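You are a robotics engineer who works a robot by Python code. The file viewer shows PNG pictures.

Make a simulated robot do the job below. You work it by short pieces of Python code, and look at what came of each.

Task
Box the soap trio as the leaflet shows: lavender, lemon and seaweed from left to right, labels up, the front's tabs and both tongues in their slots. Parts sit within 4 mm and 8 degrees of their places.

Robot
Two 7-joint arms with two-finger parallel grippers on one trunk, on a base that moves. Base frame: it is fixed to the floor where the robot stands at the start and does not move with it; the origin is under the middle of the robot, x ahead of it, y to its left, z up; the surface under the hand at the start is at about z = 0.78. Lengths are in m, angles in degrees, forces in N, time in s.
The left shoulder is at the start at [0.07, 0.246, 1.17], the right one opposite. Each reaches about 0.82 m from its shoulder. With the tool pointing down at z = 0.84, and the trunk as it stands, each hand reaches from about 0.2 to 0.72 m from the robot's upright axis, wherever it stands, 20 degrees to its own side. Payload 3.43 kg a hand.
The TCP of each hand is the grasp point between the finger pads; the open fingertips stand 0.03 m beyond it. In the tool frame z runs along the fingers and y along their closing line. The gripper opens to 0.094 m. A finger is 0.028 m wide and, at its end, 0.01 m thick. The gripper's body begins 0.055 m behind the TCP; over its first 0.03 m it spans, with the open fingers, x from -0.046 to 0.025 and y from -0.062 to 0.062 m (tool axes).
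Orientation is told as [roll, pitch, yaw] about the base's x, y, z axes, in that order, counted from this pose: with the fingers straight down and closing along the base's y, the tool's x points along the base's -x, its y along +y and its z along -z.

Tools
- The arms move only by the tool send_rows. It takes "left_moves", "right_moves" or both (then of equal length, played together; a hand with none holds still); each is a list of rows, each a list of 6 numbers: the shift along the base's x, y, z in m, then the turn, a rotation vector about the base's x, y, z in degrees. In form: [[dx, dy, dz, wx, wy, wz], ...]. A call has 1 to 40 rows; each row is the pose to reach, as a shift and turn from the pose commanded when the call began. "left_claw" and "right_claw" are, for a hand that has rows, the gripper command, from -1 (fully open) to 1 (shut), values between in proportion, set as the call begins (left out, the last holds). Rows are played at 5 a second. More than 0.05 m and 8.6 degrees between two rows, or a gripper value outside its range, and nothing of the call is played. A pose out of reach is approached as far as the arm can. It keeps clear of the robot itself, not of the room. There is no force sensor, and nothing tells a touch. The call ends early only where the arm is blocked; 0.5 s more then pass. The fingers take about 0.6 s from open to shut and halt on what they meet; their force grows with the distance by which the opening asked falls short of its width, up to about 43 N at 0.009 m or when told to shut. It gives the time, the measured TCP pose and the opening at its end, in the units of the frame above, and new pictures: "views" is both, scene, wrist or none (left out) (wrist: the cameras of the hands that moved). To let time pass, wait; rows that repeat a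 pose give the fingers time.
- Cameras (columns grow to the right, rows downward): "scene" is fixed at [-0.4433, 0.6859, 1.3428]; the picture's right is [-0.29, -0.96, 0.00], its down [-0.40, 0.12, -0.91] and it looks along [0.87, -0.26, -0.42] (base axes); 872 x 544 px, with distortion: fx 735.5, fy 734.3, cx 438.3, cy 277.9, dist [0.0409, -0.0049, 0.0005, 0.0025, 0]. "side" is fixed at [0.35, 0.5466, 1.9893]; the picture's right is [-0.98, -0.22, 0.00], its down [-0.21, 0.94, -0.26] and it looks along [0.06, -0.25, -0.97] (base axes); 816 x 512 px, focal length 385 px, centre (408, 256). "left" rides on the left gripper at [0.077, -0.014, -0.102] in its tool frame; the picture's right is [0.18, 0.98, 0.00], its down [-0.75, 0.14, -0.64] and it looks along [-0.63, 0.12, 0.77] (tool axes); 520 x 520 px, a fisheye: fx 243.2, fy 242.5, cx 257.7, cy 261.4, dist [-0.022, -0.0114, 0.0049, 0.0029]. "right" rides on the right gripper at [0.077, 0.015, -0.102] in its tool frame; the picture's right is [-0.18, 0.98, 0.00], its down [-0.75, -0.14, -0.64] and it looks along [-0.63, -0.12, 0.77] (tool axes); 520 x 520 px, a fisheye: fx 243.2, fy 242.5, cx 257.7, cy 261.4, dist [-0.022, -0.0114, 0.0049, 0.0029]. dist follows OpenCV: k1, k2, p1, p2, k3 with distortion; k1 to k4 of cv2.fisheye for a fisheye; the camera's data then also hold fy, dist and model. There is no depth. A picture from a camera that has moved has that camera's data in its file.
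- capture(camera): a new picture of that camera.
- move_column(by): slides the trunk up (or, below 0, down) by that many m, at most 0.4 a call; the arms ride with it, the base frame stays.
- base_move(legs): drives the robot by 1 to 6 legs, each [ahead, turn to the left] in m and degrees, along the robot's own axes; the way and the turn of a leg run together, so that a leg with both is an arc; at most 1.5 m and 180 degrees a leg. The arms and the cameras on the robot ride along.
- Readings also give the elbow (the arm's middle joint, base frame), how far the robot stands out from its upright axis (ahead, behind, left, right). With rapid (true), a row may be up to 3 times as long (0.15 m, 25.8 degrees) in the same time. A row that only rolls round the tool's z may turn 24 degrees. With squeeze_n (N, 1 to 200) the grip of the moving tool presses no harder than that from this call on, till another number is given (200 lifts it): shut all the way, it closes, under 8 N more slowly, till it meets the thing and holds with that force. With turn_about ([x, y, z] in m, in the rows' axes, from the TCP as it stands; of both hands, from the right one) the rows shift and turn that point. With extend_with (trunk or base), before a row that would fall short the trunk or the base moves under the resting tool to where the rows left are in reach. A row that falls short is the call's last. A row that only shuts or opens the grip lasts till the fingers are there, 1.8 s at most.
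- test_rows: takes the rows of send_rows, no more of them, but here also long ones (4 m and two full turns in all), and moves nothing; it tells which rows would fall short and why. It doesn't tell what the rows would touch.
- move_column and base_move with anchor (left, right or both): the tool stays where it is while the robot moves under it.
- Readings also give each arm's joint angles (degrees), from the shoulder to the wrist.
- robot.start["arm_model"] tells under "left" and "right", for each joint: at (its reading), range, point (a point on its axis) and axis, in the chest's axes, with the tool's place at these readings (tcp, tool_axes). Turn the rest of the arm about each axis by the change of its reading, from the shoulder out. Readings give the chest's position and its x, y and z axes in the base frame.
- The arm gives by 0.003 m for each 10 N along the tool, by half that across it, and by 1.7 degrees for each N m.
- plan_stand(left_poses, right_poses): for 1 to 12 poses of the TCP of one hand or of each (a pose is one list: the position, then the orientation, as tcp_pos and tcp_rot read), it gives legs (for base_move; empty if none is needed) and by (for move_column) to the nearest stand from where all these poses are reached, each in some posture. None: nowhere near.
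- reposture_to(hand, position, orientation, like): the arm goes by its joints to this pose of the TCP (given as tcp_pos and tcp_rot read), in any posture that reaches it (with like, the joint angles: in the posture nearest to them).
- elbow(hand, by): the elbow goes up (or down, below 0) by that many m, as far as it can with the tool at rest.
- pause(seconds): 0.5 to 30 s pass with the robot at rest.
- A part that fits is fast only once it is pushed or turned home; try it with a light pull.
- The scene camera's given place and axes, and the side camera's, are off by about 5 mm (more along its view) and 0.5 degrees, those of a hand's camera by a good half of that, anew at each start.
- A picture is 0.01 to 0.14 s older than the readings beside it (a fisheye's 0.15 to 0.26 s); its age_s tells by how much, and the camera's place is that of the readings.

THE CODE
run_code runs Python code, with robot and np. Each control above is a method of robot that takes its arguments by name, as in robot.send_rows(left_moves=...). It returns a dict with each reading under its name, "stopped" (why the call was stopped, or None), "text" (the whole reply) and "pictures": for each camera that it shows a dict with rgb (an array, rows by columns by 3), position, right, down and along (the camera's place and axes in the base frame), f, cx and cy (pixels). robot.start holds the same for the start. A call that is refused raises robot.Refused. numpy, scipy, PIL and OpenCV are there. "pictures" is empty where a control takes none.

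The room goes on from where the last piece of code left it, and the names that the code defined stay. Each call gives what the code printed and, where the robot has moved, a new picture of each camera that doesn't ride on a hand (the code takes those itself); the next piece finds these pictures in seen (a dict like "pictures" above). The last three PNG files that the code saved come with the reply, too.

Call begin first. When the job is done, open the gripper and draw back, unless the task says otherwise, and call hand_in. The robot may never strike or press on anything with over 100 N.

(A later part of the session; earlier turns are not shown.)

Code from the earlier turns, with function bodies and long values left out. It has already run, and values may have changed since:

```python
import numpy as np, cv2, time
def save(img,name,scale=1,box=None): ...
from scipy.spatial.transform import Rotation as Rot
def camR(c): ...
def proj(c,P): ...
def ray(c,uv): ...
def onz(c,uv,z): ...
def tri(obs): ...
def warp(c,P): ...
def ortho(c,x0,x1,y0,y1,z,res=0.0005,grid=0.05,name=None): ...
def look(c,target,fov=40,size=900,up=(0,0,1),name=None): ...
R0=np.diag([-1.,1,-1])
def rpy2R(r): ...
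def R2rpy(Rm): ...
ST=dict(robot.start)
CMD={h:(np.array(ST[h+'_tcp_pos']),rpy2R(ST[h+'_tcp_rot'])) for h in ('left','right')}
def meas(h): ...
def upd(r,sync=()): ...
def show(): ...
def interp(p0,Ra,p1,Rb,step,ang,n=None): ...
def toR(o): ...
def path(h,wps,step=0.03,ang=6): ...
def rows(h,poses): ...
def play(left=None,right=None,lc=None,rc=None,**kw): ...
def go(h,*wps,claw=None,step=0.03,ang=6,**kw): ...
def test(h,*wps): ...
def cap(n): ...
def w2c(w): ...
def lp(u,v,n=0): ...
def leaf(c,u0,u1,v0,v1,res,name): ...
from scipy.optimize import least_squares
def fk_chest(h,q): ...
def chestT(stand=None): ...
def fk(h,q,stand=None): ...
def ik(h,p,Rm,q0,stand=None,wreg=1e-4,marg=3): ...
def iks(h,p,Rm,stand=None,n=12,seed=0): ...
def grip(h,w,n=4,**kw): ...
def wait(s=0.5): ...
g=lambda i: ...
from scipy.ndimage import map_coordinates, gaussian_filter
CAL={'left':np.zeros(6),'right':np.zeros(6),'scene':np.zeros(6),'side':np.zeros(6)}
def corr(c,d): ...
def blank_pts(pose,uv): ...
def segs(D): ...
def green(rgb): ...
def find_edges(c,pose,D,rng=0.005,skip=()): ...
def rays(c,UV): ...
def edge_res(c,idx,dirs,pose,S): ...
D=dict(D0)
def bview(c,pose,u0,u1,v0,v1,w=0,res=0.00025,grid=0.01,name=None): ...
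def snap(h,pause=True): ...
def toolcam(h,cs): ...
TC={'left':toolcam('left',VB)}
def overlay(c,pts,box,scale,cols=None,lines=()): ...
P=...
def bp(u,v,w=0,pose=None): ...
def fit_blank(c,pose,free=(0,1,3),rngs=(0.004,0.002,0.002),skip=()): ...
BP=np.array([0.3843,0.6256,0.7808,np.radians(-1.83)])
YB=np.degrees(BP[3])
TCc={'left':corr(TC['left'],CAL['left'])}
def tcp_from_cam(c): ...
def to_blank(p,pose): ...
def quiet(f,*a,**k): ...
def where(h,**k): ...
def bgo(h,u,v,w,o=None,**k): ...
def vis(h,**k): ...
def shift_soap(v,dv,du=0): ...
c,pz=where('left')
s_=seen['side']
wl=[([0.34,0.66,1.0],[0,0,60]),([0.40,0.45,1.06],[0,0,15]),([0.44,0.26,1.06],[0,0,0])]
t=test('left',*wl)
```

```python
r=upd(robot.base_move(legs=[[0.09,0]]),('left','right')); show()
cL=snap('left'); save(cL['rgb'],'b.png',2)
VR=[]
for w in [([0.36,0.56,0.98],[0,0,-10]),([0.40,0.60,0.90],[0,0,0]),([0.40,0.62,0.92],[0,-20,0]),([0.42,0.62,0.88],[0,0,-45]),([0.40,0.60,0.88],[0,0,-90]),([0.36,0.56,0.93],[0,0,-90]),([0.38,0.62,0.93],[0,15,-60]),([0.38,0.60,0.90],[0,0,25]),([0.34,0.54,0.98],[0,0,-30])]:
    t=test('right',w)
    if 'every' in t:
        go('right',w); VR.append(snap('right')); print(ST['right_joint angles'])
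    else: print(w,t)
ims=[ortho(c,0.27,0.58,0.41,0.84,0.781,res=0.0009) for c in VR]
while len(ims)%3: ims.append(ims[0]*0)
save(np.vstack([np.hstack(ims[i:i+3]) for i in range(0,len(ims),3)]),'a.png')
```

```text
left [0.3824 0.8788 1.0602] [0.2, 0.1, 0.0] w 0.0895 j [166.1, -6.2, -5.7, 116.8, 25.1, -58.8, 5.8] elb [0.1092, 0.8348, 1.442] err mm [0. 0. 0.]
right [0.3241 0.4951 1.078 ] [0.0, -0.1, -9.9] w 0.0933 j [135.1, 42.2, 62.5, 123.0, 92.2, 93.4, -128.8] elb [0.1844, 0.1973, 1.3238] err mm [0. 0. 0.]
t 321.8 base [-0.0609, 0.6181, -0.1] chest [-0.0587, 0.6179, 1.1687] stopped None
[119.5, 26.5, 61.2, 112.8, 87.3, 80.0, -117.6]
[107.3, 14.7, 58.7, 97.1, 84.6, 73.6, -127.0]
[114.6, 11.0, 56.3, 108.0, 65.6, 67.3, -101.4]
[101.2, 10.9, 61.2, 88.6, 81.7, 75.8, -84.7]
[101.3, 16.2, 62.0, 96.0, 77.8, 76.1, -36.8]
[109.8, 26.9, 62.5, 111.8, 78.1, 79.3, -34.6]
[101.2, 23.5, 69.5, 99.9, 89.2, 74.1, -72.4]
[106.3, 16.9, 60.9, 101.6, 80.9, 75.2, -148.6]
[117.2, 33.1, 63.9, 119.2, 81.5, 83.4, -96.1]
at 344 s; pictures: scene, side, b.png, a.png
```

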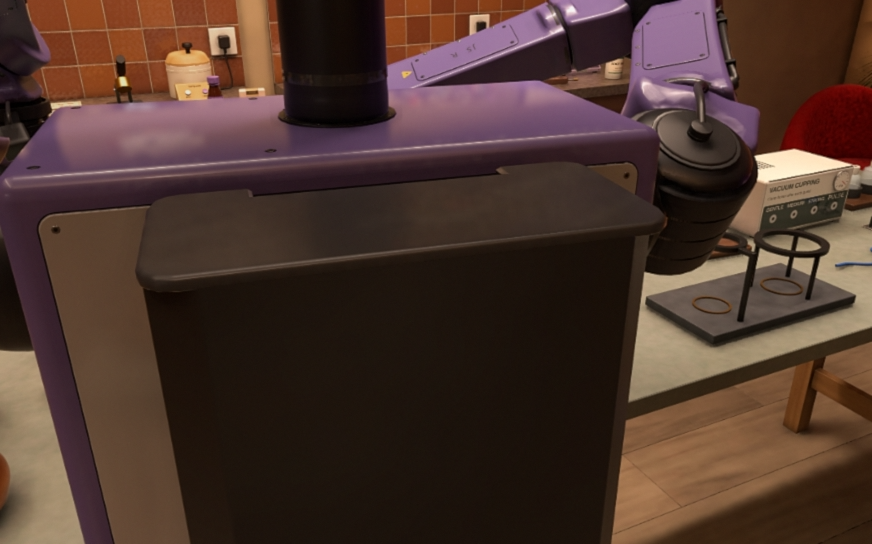

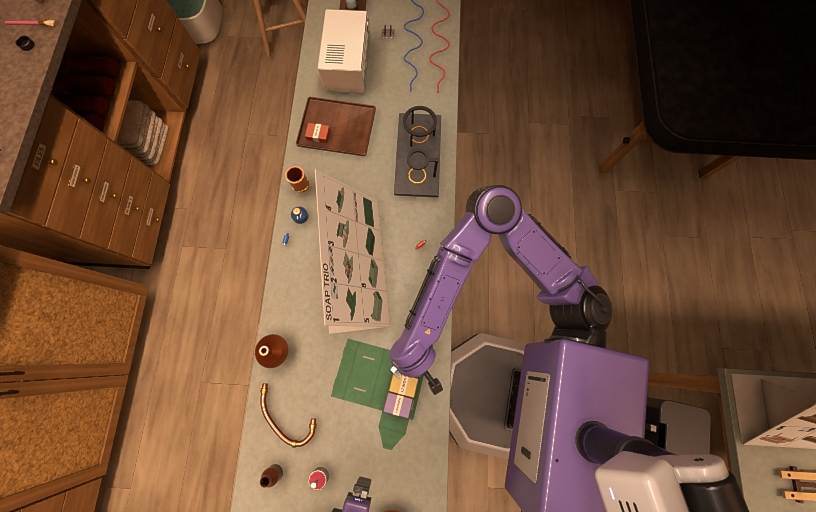

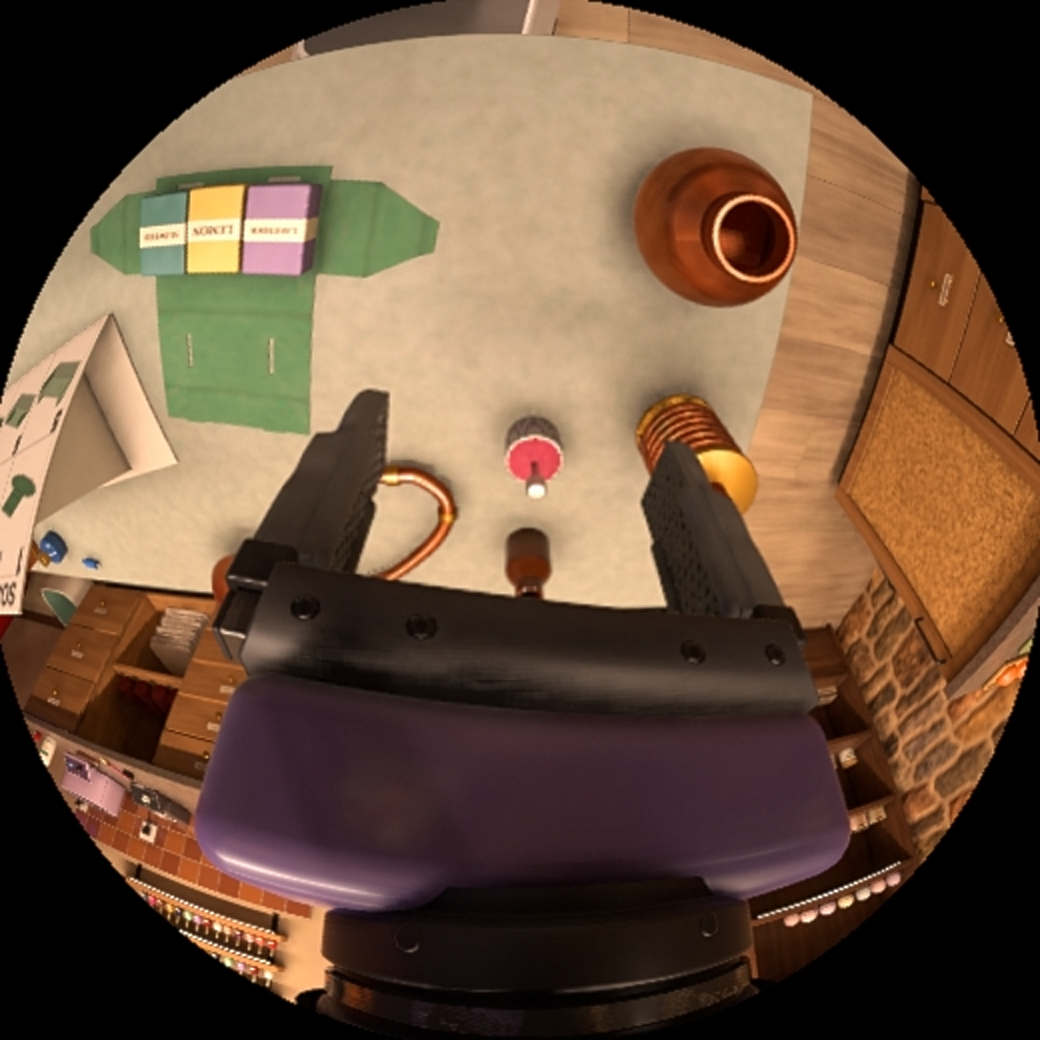

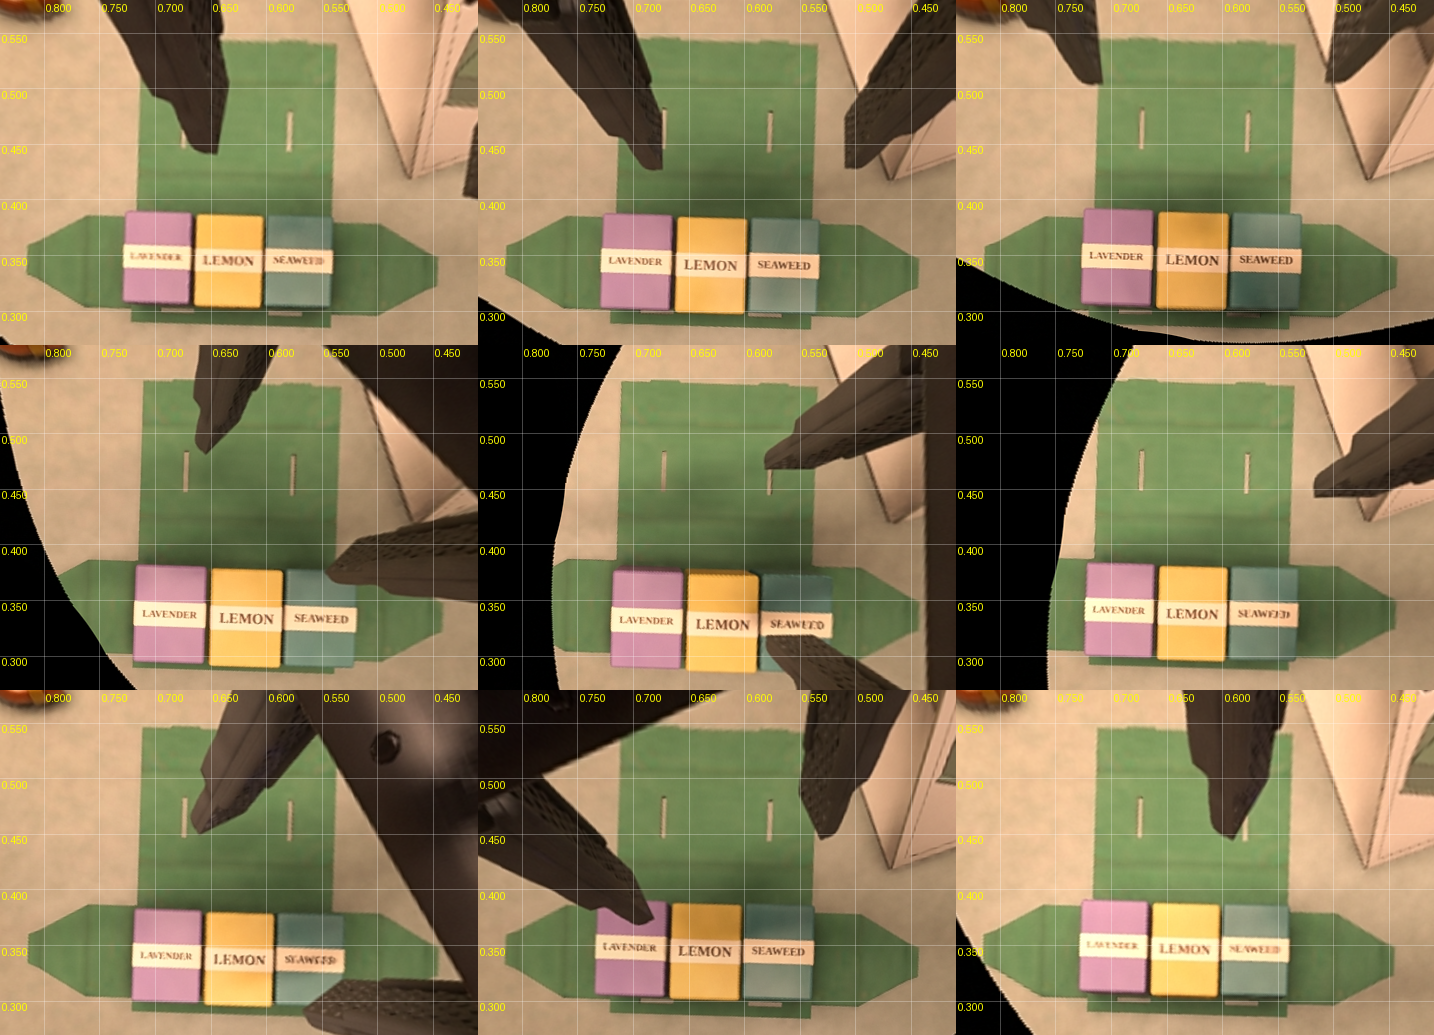

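```python
c=VR[1]
for q in ([0.06,0.02],[0.0,-0.11],[0.05,0.13],[0.02,0]):
    uv=proj(c,bp(*q)).astype(int); print(c['rgb'][uv[1],uv[0]],green(c['rgb'])[uv[1],uv[0]])
_g0=green
def find_edges(c,pose,D,rng=0.005,skip=()):
    G=green(c['rgb'])+(0.035 if c.get('hand')=='right' else 0); V=c['rgb'].astype(np.float32)[...,0]; out=[]
    for i,(a,b,n) in enumerate(segs(D)):
        if i in skip: continue
        a=np.array(a);b=np.array(b); t=(b-a)/np.linalg.norm(b-a); nn=np.array([-t[1],t[0]]); nn*=np.sign(nn@n)
        slot=(i>=2 and (i-2)%13>=9)
        if slot and rng>0.002: continue
        k=max(2,int(np.linalg.norm(b-a)/0.005))
        for s in (np.arange(k)+.5)/k*.8+.1:
            r=min(rng,0.002) if slot else rng
            ds=np.linspace(-r-.0008,r+.0008,61); q=a+(b-a)*s+ds[:,None]*nn
            uv=proj(c,blank_pts(pose,q))
            if uv.min()<2 or uv[:,0].max()>G.shape[1]-3 or uv[:,1].max()>G.shape[0]-3: continue
            gg=map_coordinates(G,[uv[:,1],uv[:,0]],order=1); vv=map_coordinates(V,[uv[:,1],uv[:,0]],order=1)
            hi=gg[:6].mean(); lo=gg[-12:].min() if slot else gg[-6:].mean()
            vo=vv[-20:].max() if slot else vv[-6:].mean()
            if hi<0.06 or lo>0.0 or vo<1.25*vv[:6].mean() or vv[:6].mean()<35: continue
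            mid=(vv[:6].mean()+vo)/2; j=np.argmax(vv>mid)
            if j<2: continue
            f=(mid-vv[j-1])/(vv[j]-vv[j-1]); out.append((i,uv[j-1]+f*(uv[j]-uv[j-1])))
    return out
pose=BP.copy(); cal=np.array([0,0,0.004,0,0,0]); per=np.zeros((len(VR),6)); S_=segs(D)
for it,rng in enumerate((0.006,0.003,0.002,0.002)):
    E=[find_edges(corr(corr(c,cal),per[i]),pose,D,rng,skip=(11,12,24,25)) for i,c in enumerate(VR)]
    dat=[(np.array([e[0] for e in es]),rays(c,[e[1] for e in es])) for c,es in zip(VR,E)]
    def f(x):
        ps=x[:4]; cl=x[4:10]; pp=x[10:].reshape(-1,6)
        r=[edge_res(corr(corr(c,cl),pp[i]),*dat[i],ps,S_)/0.0006 for i,c in enumerate(VR)]
        return np.concatenate(r+[cl[:3]/0.006,cl[3:]/0.008,(ps-BP)/[0.001,0.001,0.0007,0.003],(pp[:,:3]/0.0006).ravel(),(pp[:,3:]/0.001).ravel()])
    s=least_squares(f,np.r_[pose,cal,per.ravel()],x_scale=0.001,loss='soft_l1',max_nfev=15)
    pose=s.x[:4]; cal=s.x[4:10]; per=s.x[10:].reshape(-1,6)
    print([len(e) for e in E],'rms mm',np.std(s.fun[:sum(map(len,E))])*0.6)
print(pose[:3],np.degrees(pose[3])); print('cal mm',cal[:3]*1000,'deg',np.degrees(cal[3:])); print(np.round(np.c_[per[:,:3]*1000,np.degrees(per[:,3:])],2))
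CAL['right']=cal.copy(); TC['right']=toolcam('right',VR); TCc['right']=corr(TC['right'],cal)
t=dict(TCc['right']); t['rgb']=np.clip(VR[2]['rgb']*1.6,0,255).astype(np.uint8)
a=overlay(t,[proj(t,P)],(125,200,215,310),6)
b=overlay(t,[proj(t,P)],(315,180,405,290),6)
save(np.hstack([a,b]),'b.png')
```

```text
[ 98 119  73] 0.09251101
[151 128  97] -0.07958478
[200 163 127] -0.09919571
[73 85 51] 0.071428575
[157, 155, 143, 104, 110, 125, 123, 137, 162] rms mm 0.17640092527534665
[164, 159, 150, 117, 112, 146, 140, 144, 165] rms mm 0.15672872276547345
[174, 173, 173, 136, 126, 166, 158, 165, 173] rms mm 0.16764623218587463
[172, 172, 171, 136, 126, 166, 158, 165, 173] rms mm 0.1667468849961725
[0.38444427 0.62630805 0.78193416] -1.824859687573077
cal mm [-0.54249533 -1.80121618  7.07849507] deg [-0.01581186 -0.10882631  0.02886986]
[[ 0.07 -0.15  0.78 -0.01 -0.04  0.01]
 [ 0.33  0.27 -0.21 -0.04  0.02 -0.06]
 [-0.57 -0.87 -0.36 -0.04 -0.02  0.03]
 [-0.7  -0.16  0.17  0.04  0.04 -0.01]
 [-0.04  0.89 -0.56  0.03  0.01  0.02]
 [-0.12 -0.21 -0.54  0.03 -0.02  0.01]
 [ 0.2   2.54  0.4  -0.01  0.01 -0.01]
 [-0.01 -0.01 -0.08  0.04 -0.01 -0.05]
 [ 0.83 -0.41  0.73 -0.03  0.01  0.06]]
at 344 s; pictures: b.png
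```

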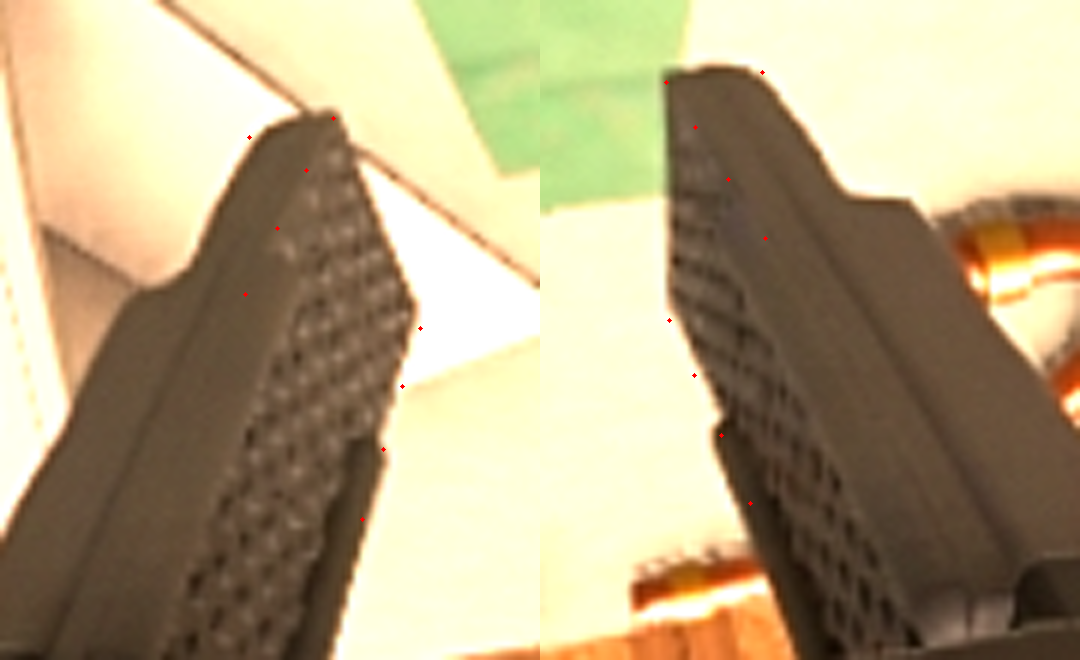

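```python
BP=np.array([0.3843,0.6259,0.7812,np.radians(-1.82)]); YB=np.degrees(BP[3])
def RB(pitch=0,roll=0,yaw=0):
    return (Rot.from_euler('z',BP[3])*Rot.from_euler('y',pitch,degrees=True)*Rot.from_euler('x',roll,degrees=True)*Rot.from_euler('z',yaw,degrees=True)).as_matrix()@R0
TIP=0.031
def at(uvw,Rm,q=(0,0,TIP)): return (bp(*uvw)-Rm@np.array(q),Rm)
Wf=0.06; RL=RB(4,0,-90); qo=(0,Wf/2,TIP)
wl=[([0.42,0.78,1.0],[0,0,-45]),at((0.165,0.05,0.08),RL,qo),at((0.165,0.05,0.02),RL,qo)]
print(test('left',*wl,at((0.165,0.05,-0.003),RL,qo)))
RH=RB(-20,0,0)
print(test('right',at((0.07,-0.055,0.08),RH),at((0.07,-0.055,-0.003),RH)))
go('right',at((0.03,-0.085,0.10),RH),claw=1,squeeze_n=20)
go('left',*wl,claw=w2c(Wf)); show()
c,pz=where('left',skip=(11,12,24,25)); c2,pz2=where('right',skip=(11,12,24,25))
save(c['rgb'],'a.png',2); save(c2['rgb'],'b.png',2)
```

```text
every row is in reach
every row is in reach
left [0.5235 0.6715 0.8339] [-3.9, -0.2, -92.0] w 0.0595 j [105.2, -11.4, 18.4, 56.7, 0.2, -63.1, -47.8] elb [0.2939, 0.7944, 1.2167] err mm [ 0.4 -0.  -0.3]
right [0.4002 0.5411 0.9111] [-0.1, -19.9, -1.7] w 0.0001 j [114.2, 26.1, 52.9, 117.4, 57.4, 67.8, -103.1] elb [0.2639, 0.2643, 1.2626] err mm [-0.8  0.8  0.8]
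t 350.1 base [-0.0608, 0.6181, -0.1] chest [-0.0581, 0.6172, 1.1686] stopped None
cmd [137.2  50.   53. ] read [137.8  50.1  52.7] vis [135.6  49.1  52.7]
cmd [ 19.4 -85.  129.1] read [ 21.9 -85.  129.6] vis [ 19.5 -84.2 129. ]
at 351 s; pictures: scene, side, a.png, b.png
```

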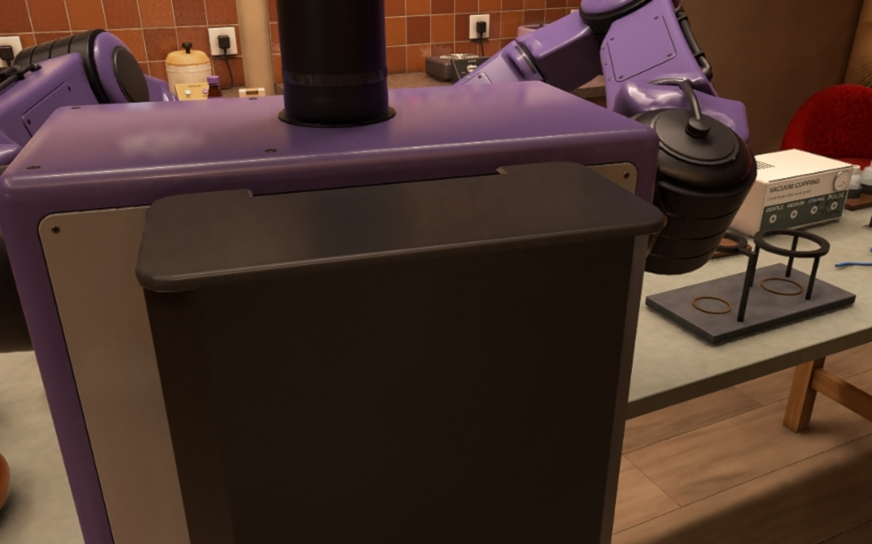

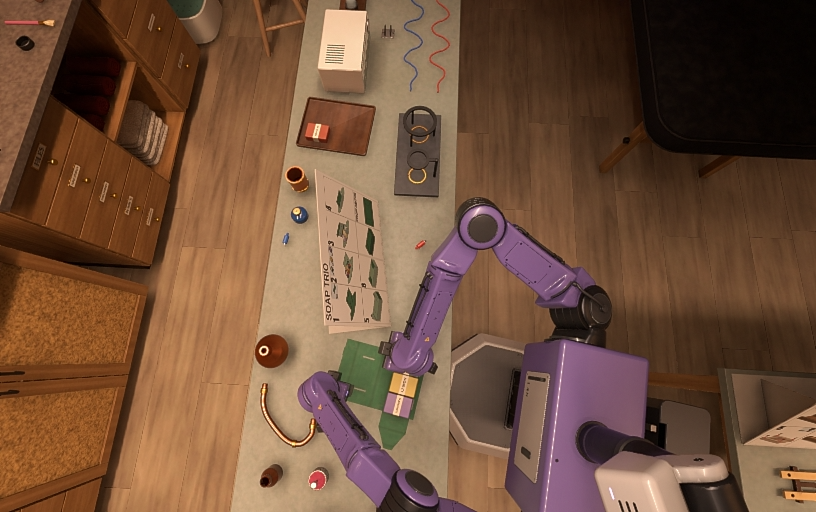

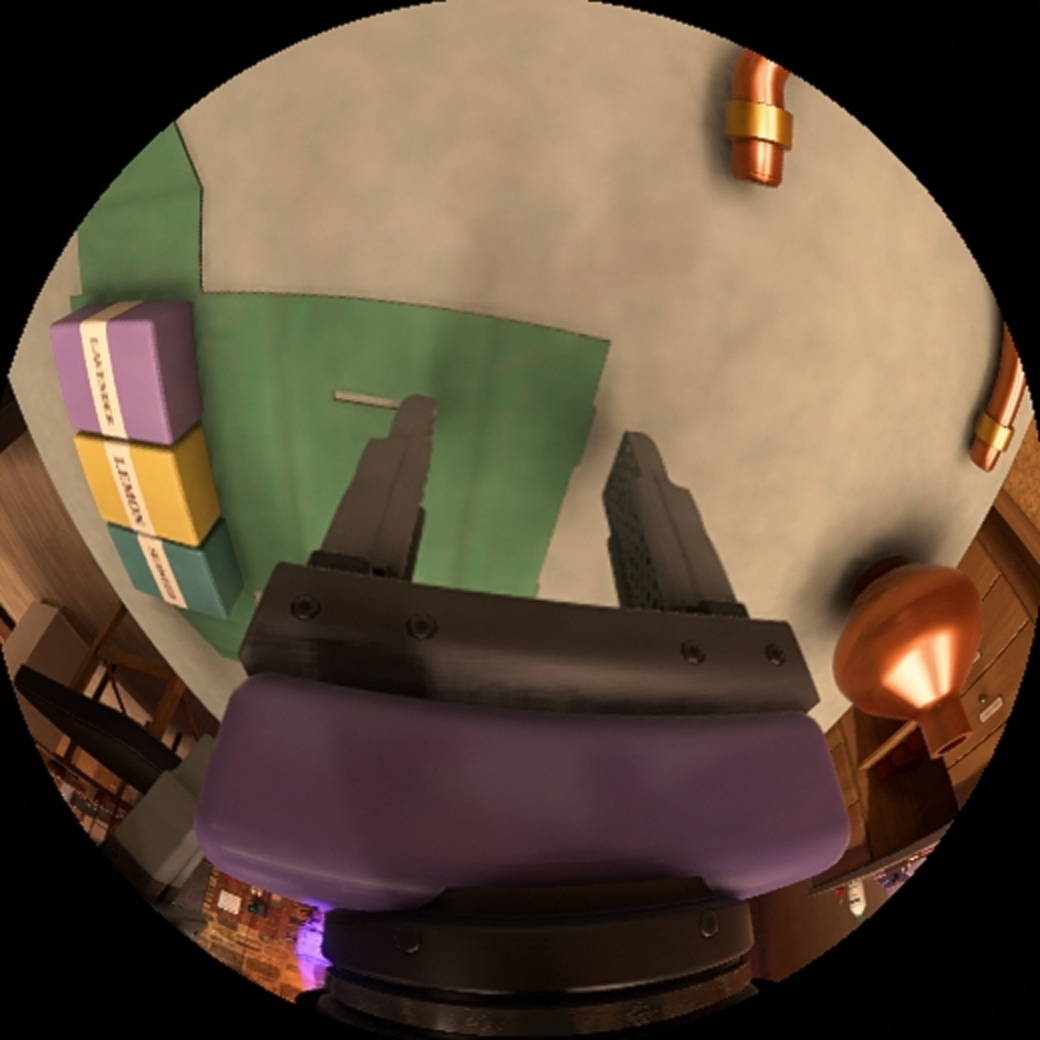

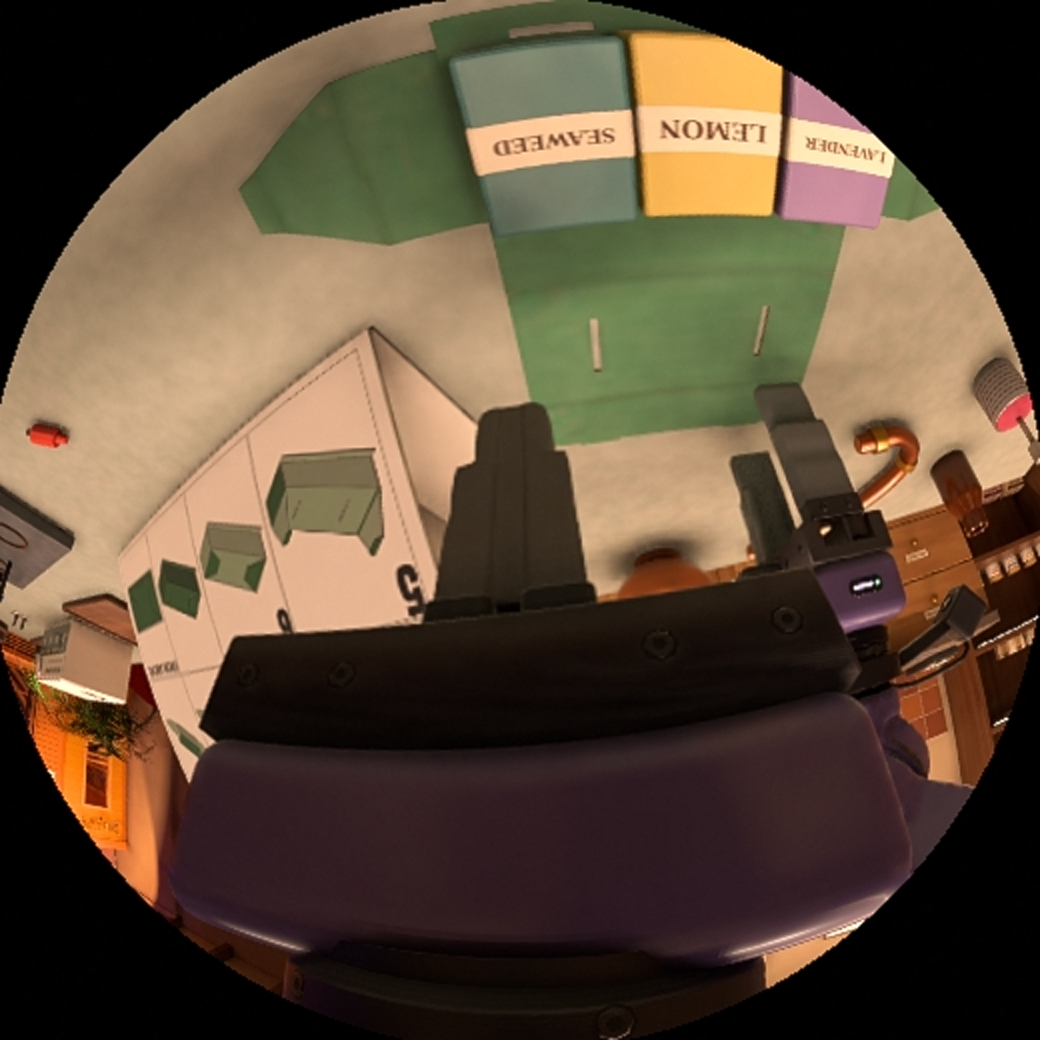

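```python
SK=(11,12,24,25)
def tipvis(h,q,skip=SK,pose=None,pr=True):
    c=snap(h); pz=quiet(fit_blank,c,BP if pose is None else pose,free=(0,1,2,3),skip=skip); p,Rm=tcp_from_cam(c); q=np.array(q)
    v=to_blank(p+Rm@q,pz)
    if pr: print('cmd',np.round(to_blank(CMD[h][0]+CMD[h][1]@q,BP)*1000,1),'read',np.round(to_blank(c['tcp'][0]+c['tcp'][1]@q,BP)*1000,1),'vis',np.round(v*1000,1),'rot',np.round(R2rpy(Rm),1),'blank',np.round((pz[:3]-BP[:3])*1000,1),round(np.degrees(pz[3]-BP[3]),1))
    return v,c,pz
go('left',at((0.166,0.05,0.005),RL,qo),step=0.005)
for w in (0.003,0.002,0.001,0.0,-0.001,-0.002,-0.003,-0.004):
    go('left',at((0.166,0.05,w),RL,qo)); v,c,pz=tipvis('left',qo)
    if v[2]-w>0.0016: break
vc=look(c,bp(0.15,0.05,0),fov=35,name='a.png')
```

```text
cmd [166.  50.   3.] read [167.7  50.6   0.4] vis [163.6  49.3   3.2] rot [ -4.   -0.2 -92. ] blank [ 4.6  1.4 -3. ] -0.1
cmd [166.  50.   2.] read [166.7  51.   -0.6] vis [163.8  49.1   2. ] rot [ -4.   -0.3 -92.1] blank [ 3.2  1.  -2.3] -0.2
cmd [166.  50.   1.] read [166.8  50.3  -2. ] vis [163.8  48.1   0.8] rot [ -4.   -0.3 -92. ] blank [ 3.9  1.5 -1.8] -0.1
cmd [166.  50.   0.] read [166.2  50.7  -1.9] vis [162.8  48.3   0.6] rot [ -4.   -0.2 -92. ] blank [ 3.6  0.8 -0.7] -0.1
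cmd [166.  50.  -1.] read [166.2  50.7  -2. ] vis [162.9  48.2   0.5] rot [ -3.9  -0.3 -92. ] blank [ 4.6  1.3 -1.3] -0.1
cmd [166.  50.  -2.] read [166.2  50.7  -2. ] vis [162.9  48.2   0.3] rot [ -3.9  -0.3 -92. ] blank [ 4.6  1.4 -1.1] -0.1
at 358 s; pictures: scene, side, a.png
```

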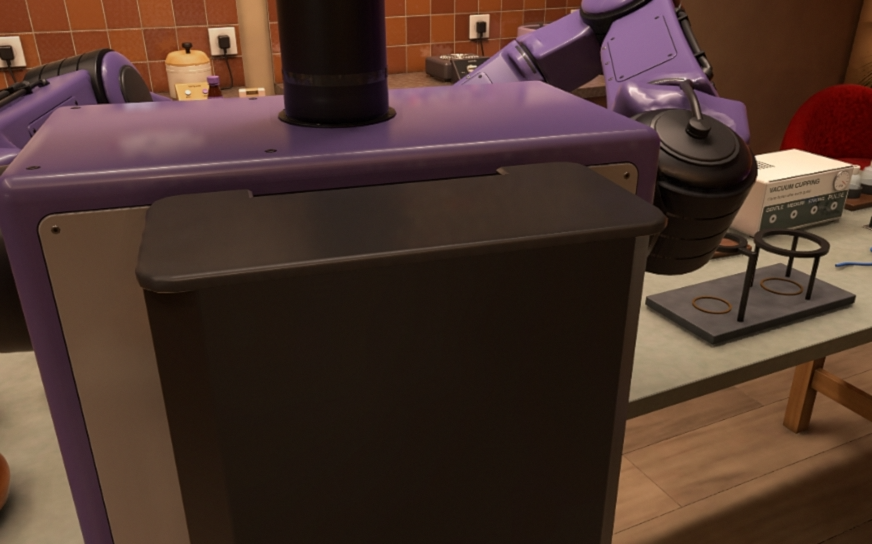

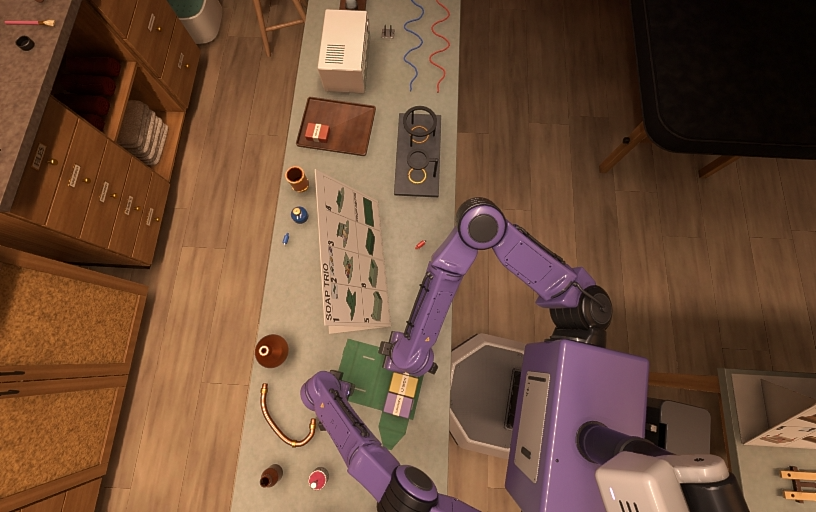

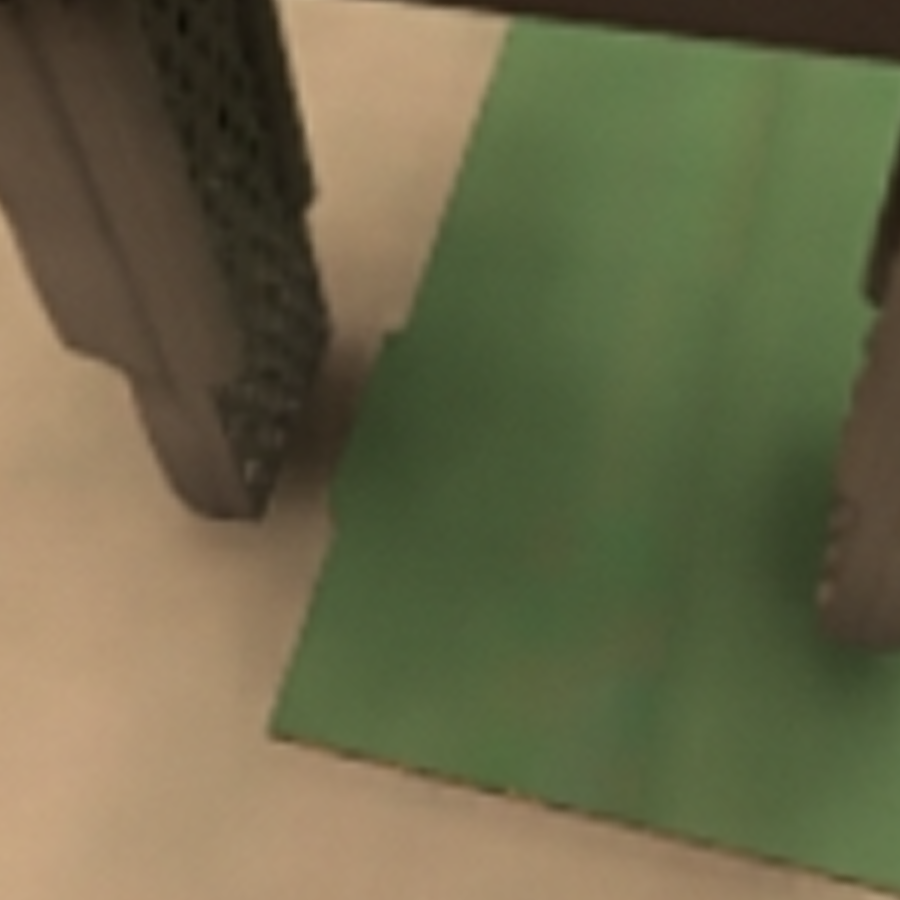

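```python
go('left',at((0.166,0.05,0.0015),RL,qo))
qh=(0.0135,0,TIP)
w=[at((0.07,-0.058,0.05),RH,qh),at((0.07,-0.058,0.006),RH,qh)]
t=test('right',*w,at((0.07,-0.058,-0.003),RH,qh)); print(t)
if 'every' in t:
    go('right',w[0]); go('right',w[1],step=0.012)
    for w in (0.004,0.003,0.002,0.001,0.0,-0.001,-0.002):
        go('right',at((0.07,-0.058,w),RH,qh)); v,c,pz=tipvis('right',qh)
        if v[2]-w>0.002: break
    save(c['rgb'],'a.png',2)
```

```text
every row is in reach
cmd [ 70. -58.   4.] read [ 68.8 -58.5   4.7] vis [ 69.5 -57.9   5.7] rot [ -0.1 -19.9  -1.6] blank [ 1.8  0.  -1.4] 0.1
cmd [ 70. -58.   3.] read [ 70.2 -57.5   4.6] vis [ 68.7 -56.9   4.8] rot [ -0.2 -19.9  -1.6] blank [ 2.1 -1.5 -0.2] 0.1
cmd [ 70. -58.   2.] read [ 70.8 -58.1   3.3] vis [ 69.1 -57.    3.5] rot [ -0.1 -19.8  -1.6] blank [ 1.   0.1 -2.1] 0.1
cmd [ 70. -58.   1.] read [ 70.5 -57.8   2.3] vis [ 69.3 -57.    2.2] rot [ -0.  -19.8  -1.7] blank [ 1.5  0.4 -0.2] 0.1
cmd [ 70. -58.   0.] read [ 71.  -59.    0.9] vis [ 69.1 -57.9   2.2] rot [ -0.1 -19.9  -1.6] blank [ 2.4 -0.5 -2.1] 0.1
at 366 s; pictures: scene, side, a.png
```

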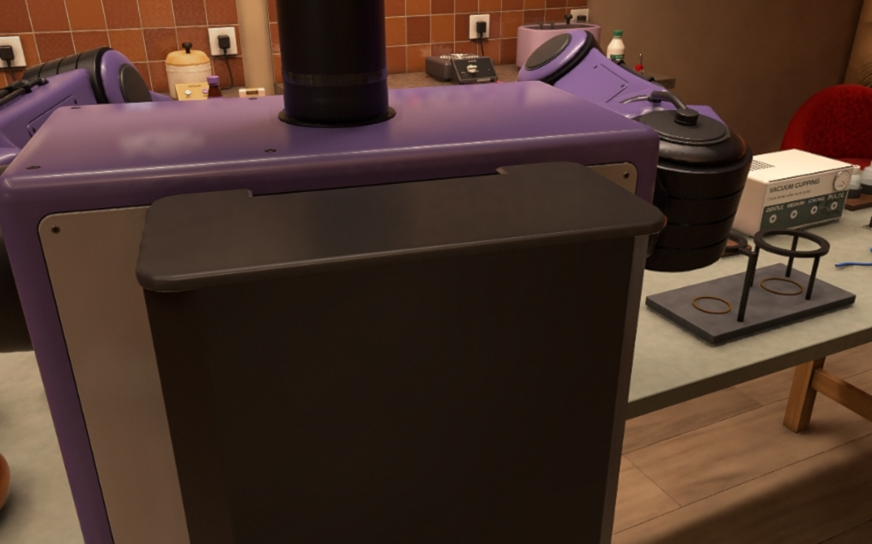

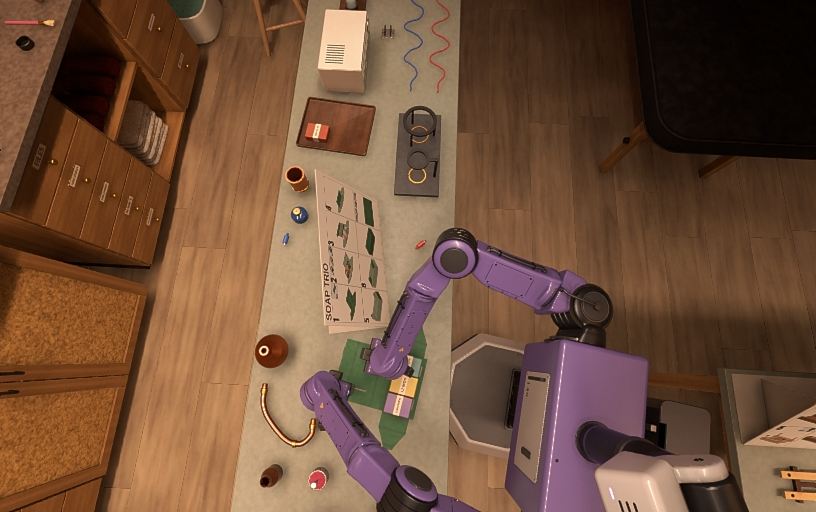

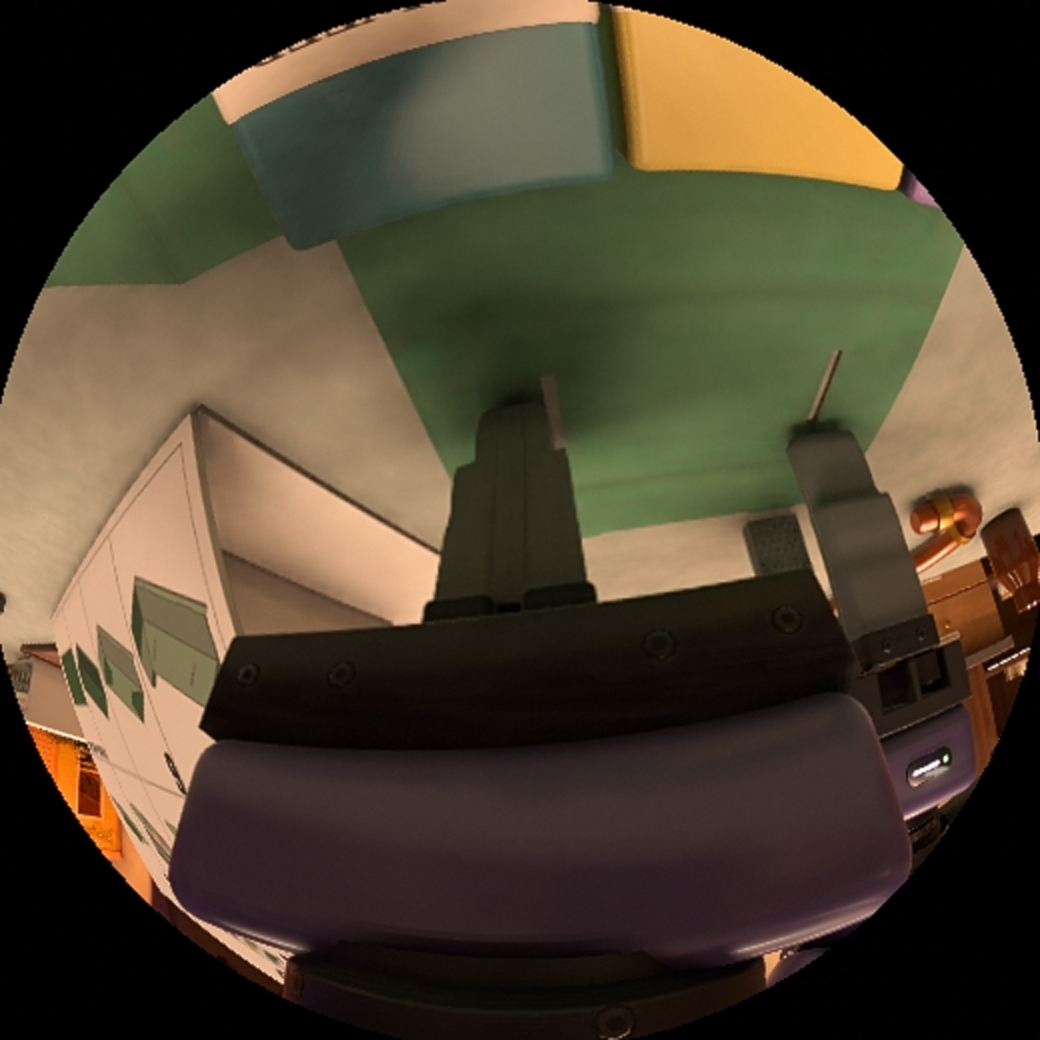

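```python
go('right',at((0.07,-0.058,-0.0015),RH,qh)); v,c,pz=tipvis('right',qh)
def arc(th,u0,w0,v,r=0.0385): 
    t=np.radians(th); return (u0-r*(1-np.cos(t)),v,w0+r*np.sin(t))
for vv in (0.05,0.06):
    print(vv,test('left',*[at(arc(th,0.158,0.001,vv),RL,qo) for th in (0,20,40,60)],at((0.118,vv,0.028),RL,qo),at((0.105,vv,0.026),RL,qo)))
go('left',at((0.162,0.052,0.0012),RL,qo),step=0.002); v,c,pz=tipvis('left',qo)
ims=[look(c,bp(0.155,0.055,0),fov=20,size=500)['rgb']]
for u in (0.160,0.159):
    go('left',at((u,0.052,0.0012),RL,qo)); v,c,pz=tipvis('left',qo); ims.append(look(c,bp(0.155,0.055,0),fov=20,size=500)['rgb'])
save(np.hstack(ims),'a.png')
```

```text
cmd [ 70.  -58.   -1.5] read [ 71.4 -58.5   0.2] vis [ 69.4 -57.9   1.2] rot [ -0.1 -19.9  -1.6] blank [ 2.8 -1.5 -1.2] 0.3
0.05 every row is in reach
0.06 every row is in reach
cmd [162.   52.    1.2] read [162.6  52.4  -1.2] vis [158.9  49.8   1.6] rot [ -4.   -0.3 -92. ] blank [ 4.3  1.  -0.9] -0.1
cmd [160.   52.    1.2] read [160.8  52.2  -0.5] vis [157.6  49.3  -0.9] rot [ -4.   -0.3 -92. ] blank [2.4 1.9 0.6] -0.0
cmd [159.   52.    1.2] read [159.8  51.3  -1.6] vis [156.8  49.3   1.1] rot [ -3.9  -0.3 -91.9] blank [ 2.8  1.3 -1.6] -0.1
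at 371 s; pictures: scene, side, a.png
```

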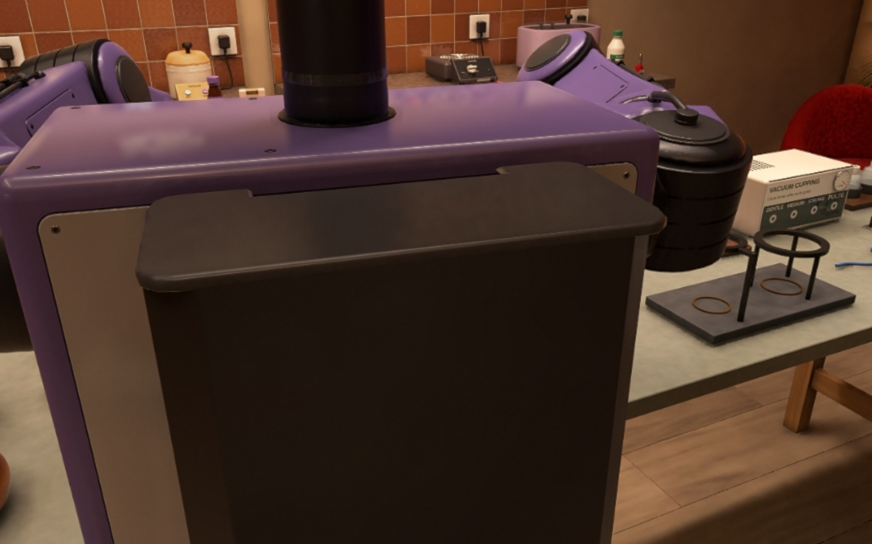

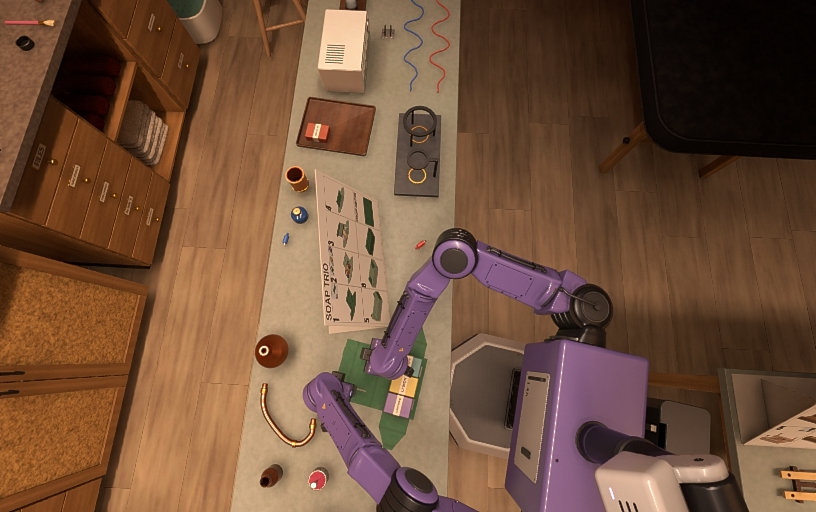

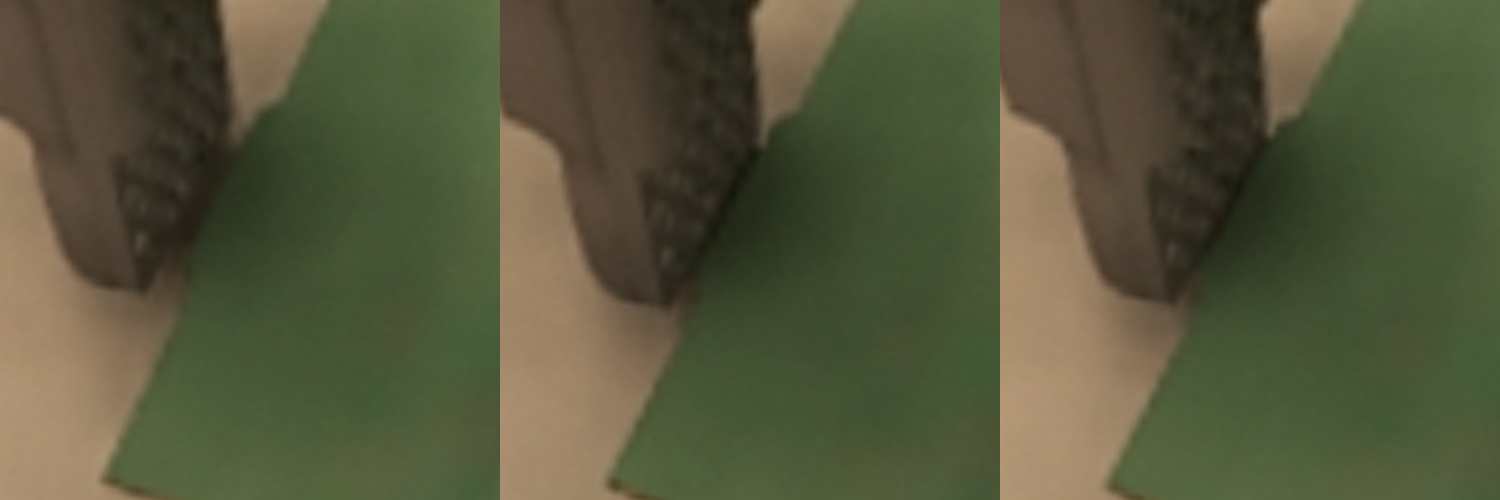

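```python
def both(tg,fovl=40,fovr=40,size=600,name=None):
    cl=snap('left'); cr=snap('right',False)
    im=np.hstack([look(cl,tg,fov=fovl,size=size)['rgb'],look(cr,tg,fov=fovr,size=size)['rgb']])
    if name: save(im,name)
    return im
go('left',at((0.159,0.052,0.0005),RL,qo))
go('left',at((0.1572,0.052,0.0005),RL,qo),step=0.001); v,c,pz=tipvis('left',qo)
i0=both(bp(0.14,0.05,0.005))
play(left=[at(arc(th,0.157,0.0005,0.052),RL,qo) for th in (2,4,6,8,11,14,17,20)])
i1=both(bp(0.14,0.05,0.005)); show()
save(np.vstack([i0,i1]),'a.png')
```

```text
cmd [157.2  52.    0.5] read [158.8  52.2  -1.5] vis [157.   48.3   1.4] rot [ -4.   -0.3 -91.9] blank [ 2.9  1.2 -1.9] 0.7
left [0.5137 0.6756 0.8274] [-4.0, -0.3, -92.0] w 0.0597 j [106.6, -11.2, 18.1, 60.9, -0.7, -59.7, -48.2] elb [0.2899, 0.8014, 1.2226] err mm [ 0.9  1.8 -0.5]
right [0.4544 0.565  0.8142] [0.0, -19.8, -1.7] w 0.0001 j [99.1, 15.3, 50.6, 96.2, 55.1, 59.4, -102.9] elb [0.2965, 0.3179, 1.1948] err mm [-0.1 -0.6  0.8]
t 374.9 base [-0.0608, 0.6181, -0.1] chest [-0.0584, 0.6175, 1.1686] stopped None
at 375 s; pictures: scene, side, a.png
```

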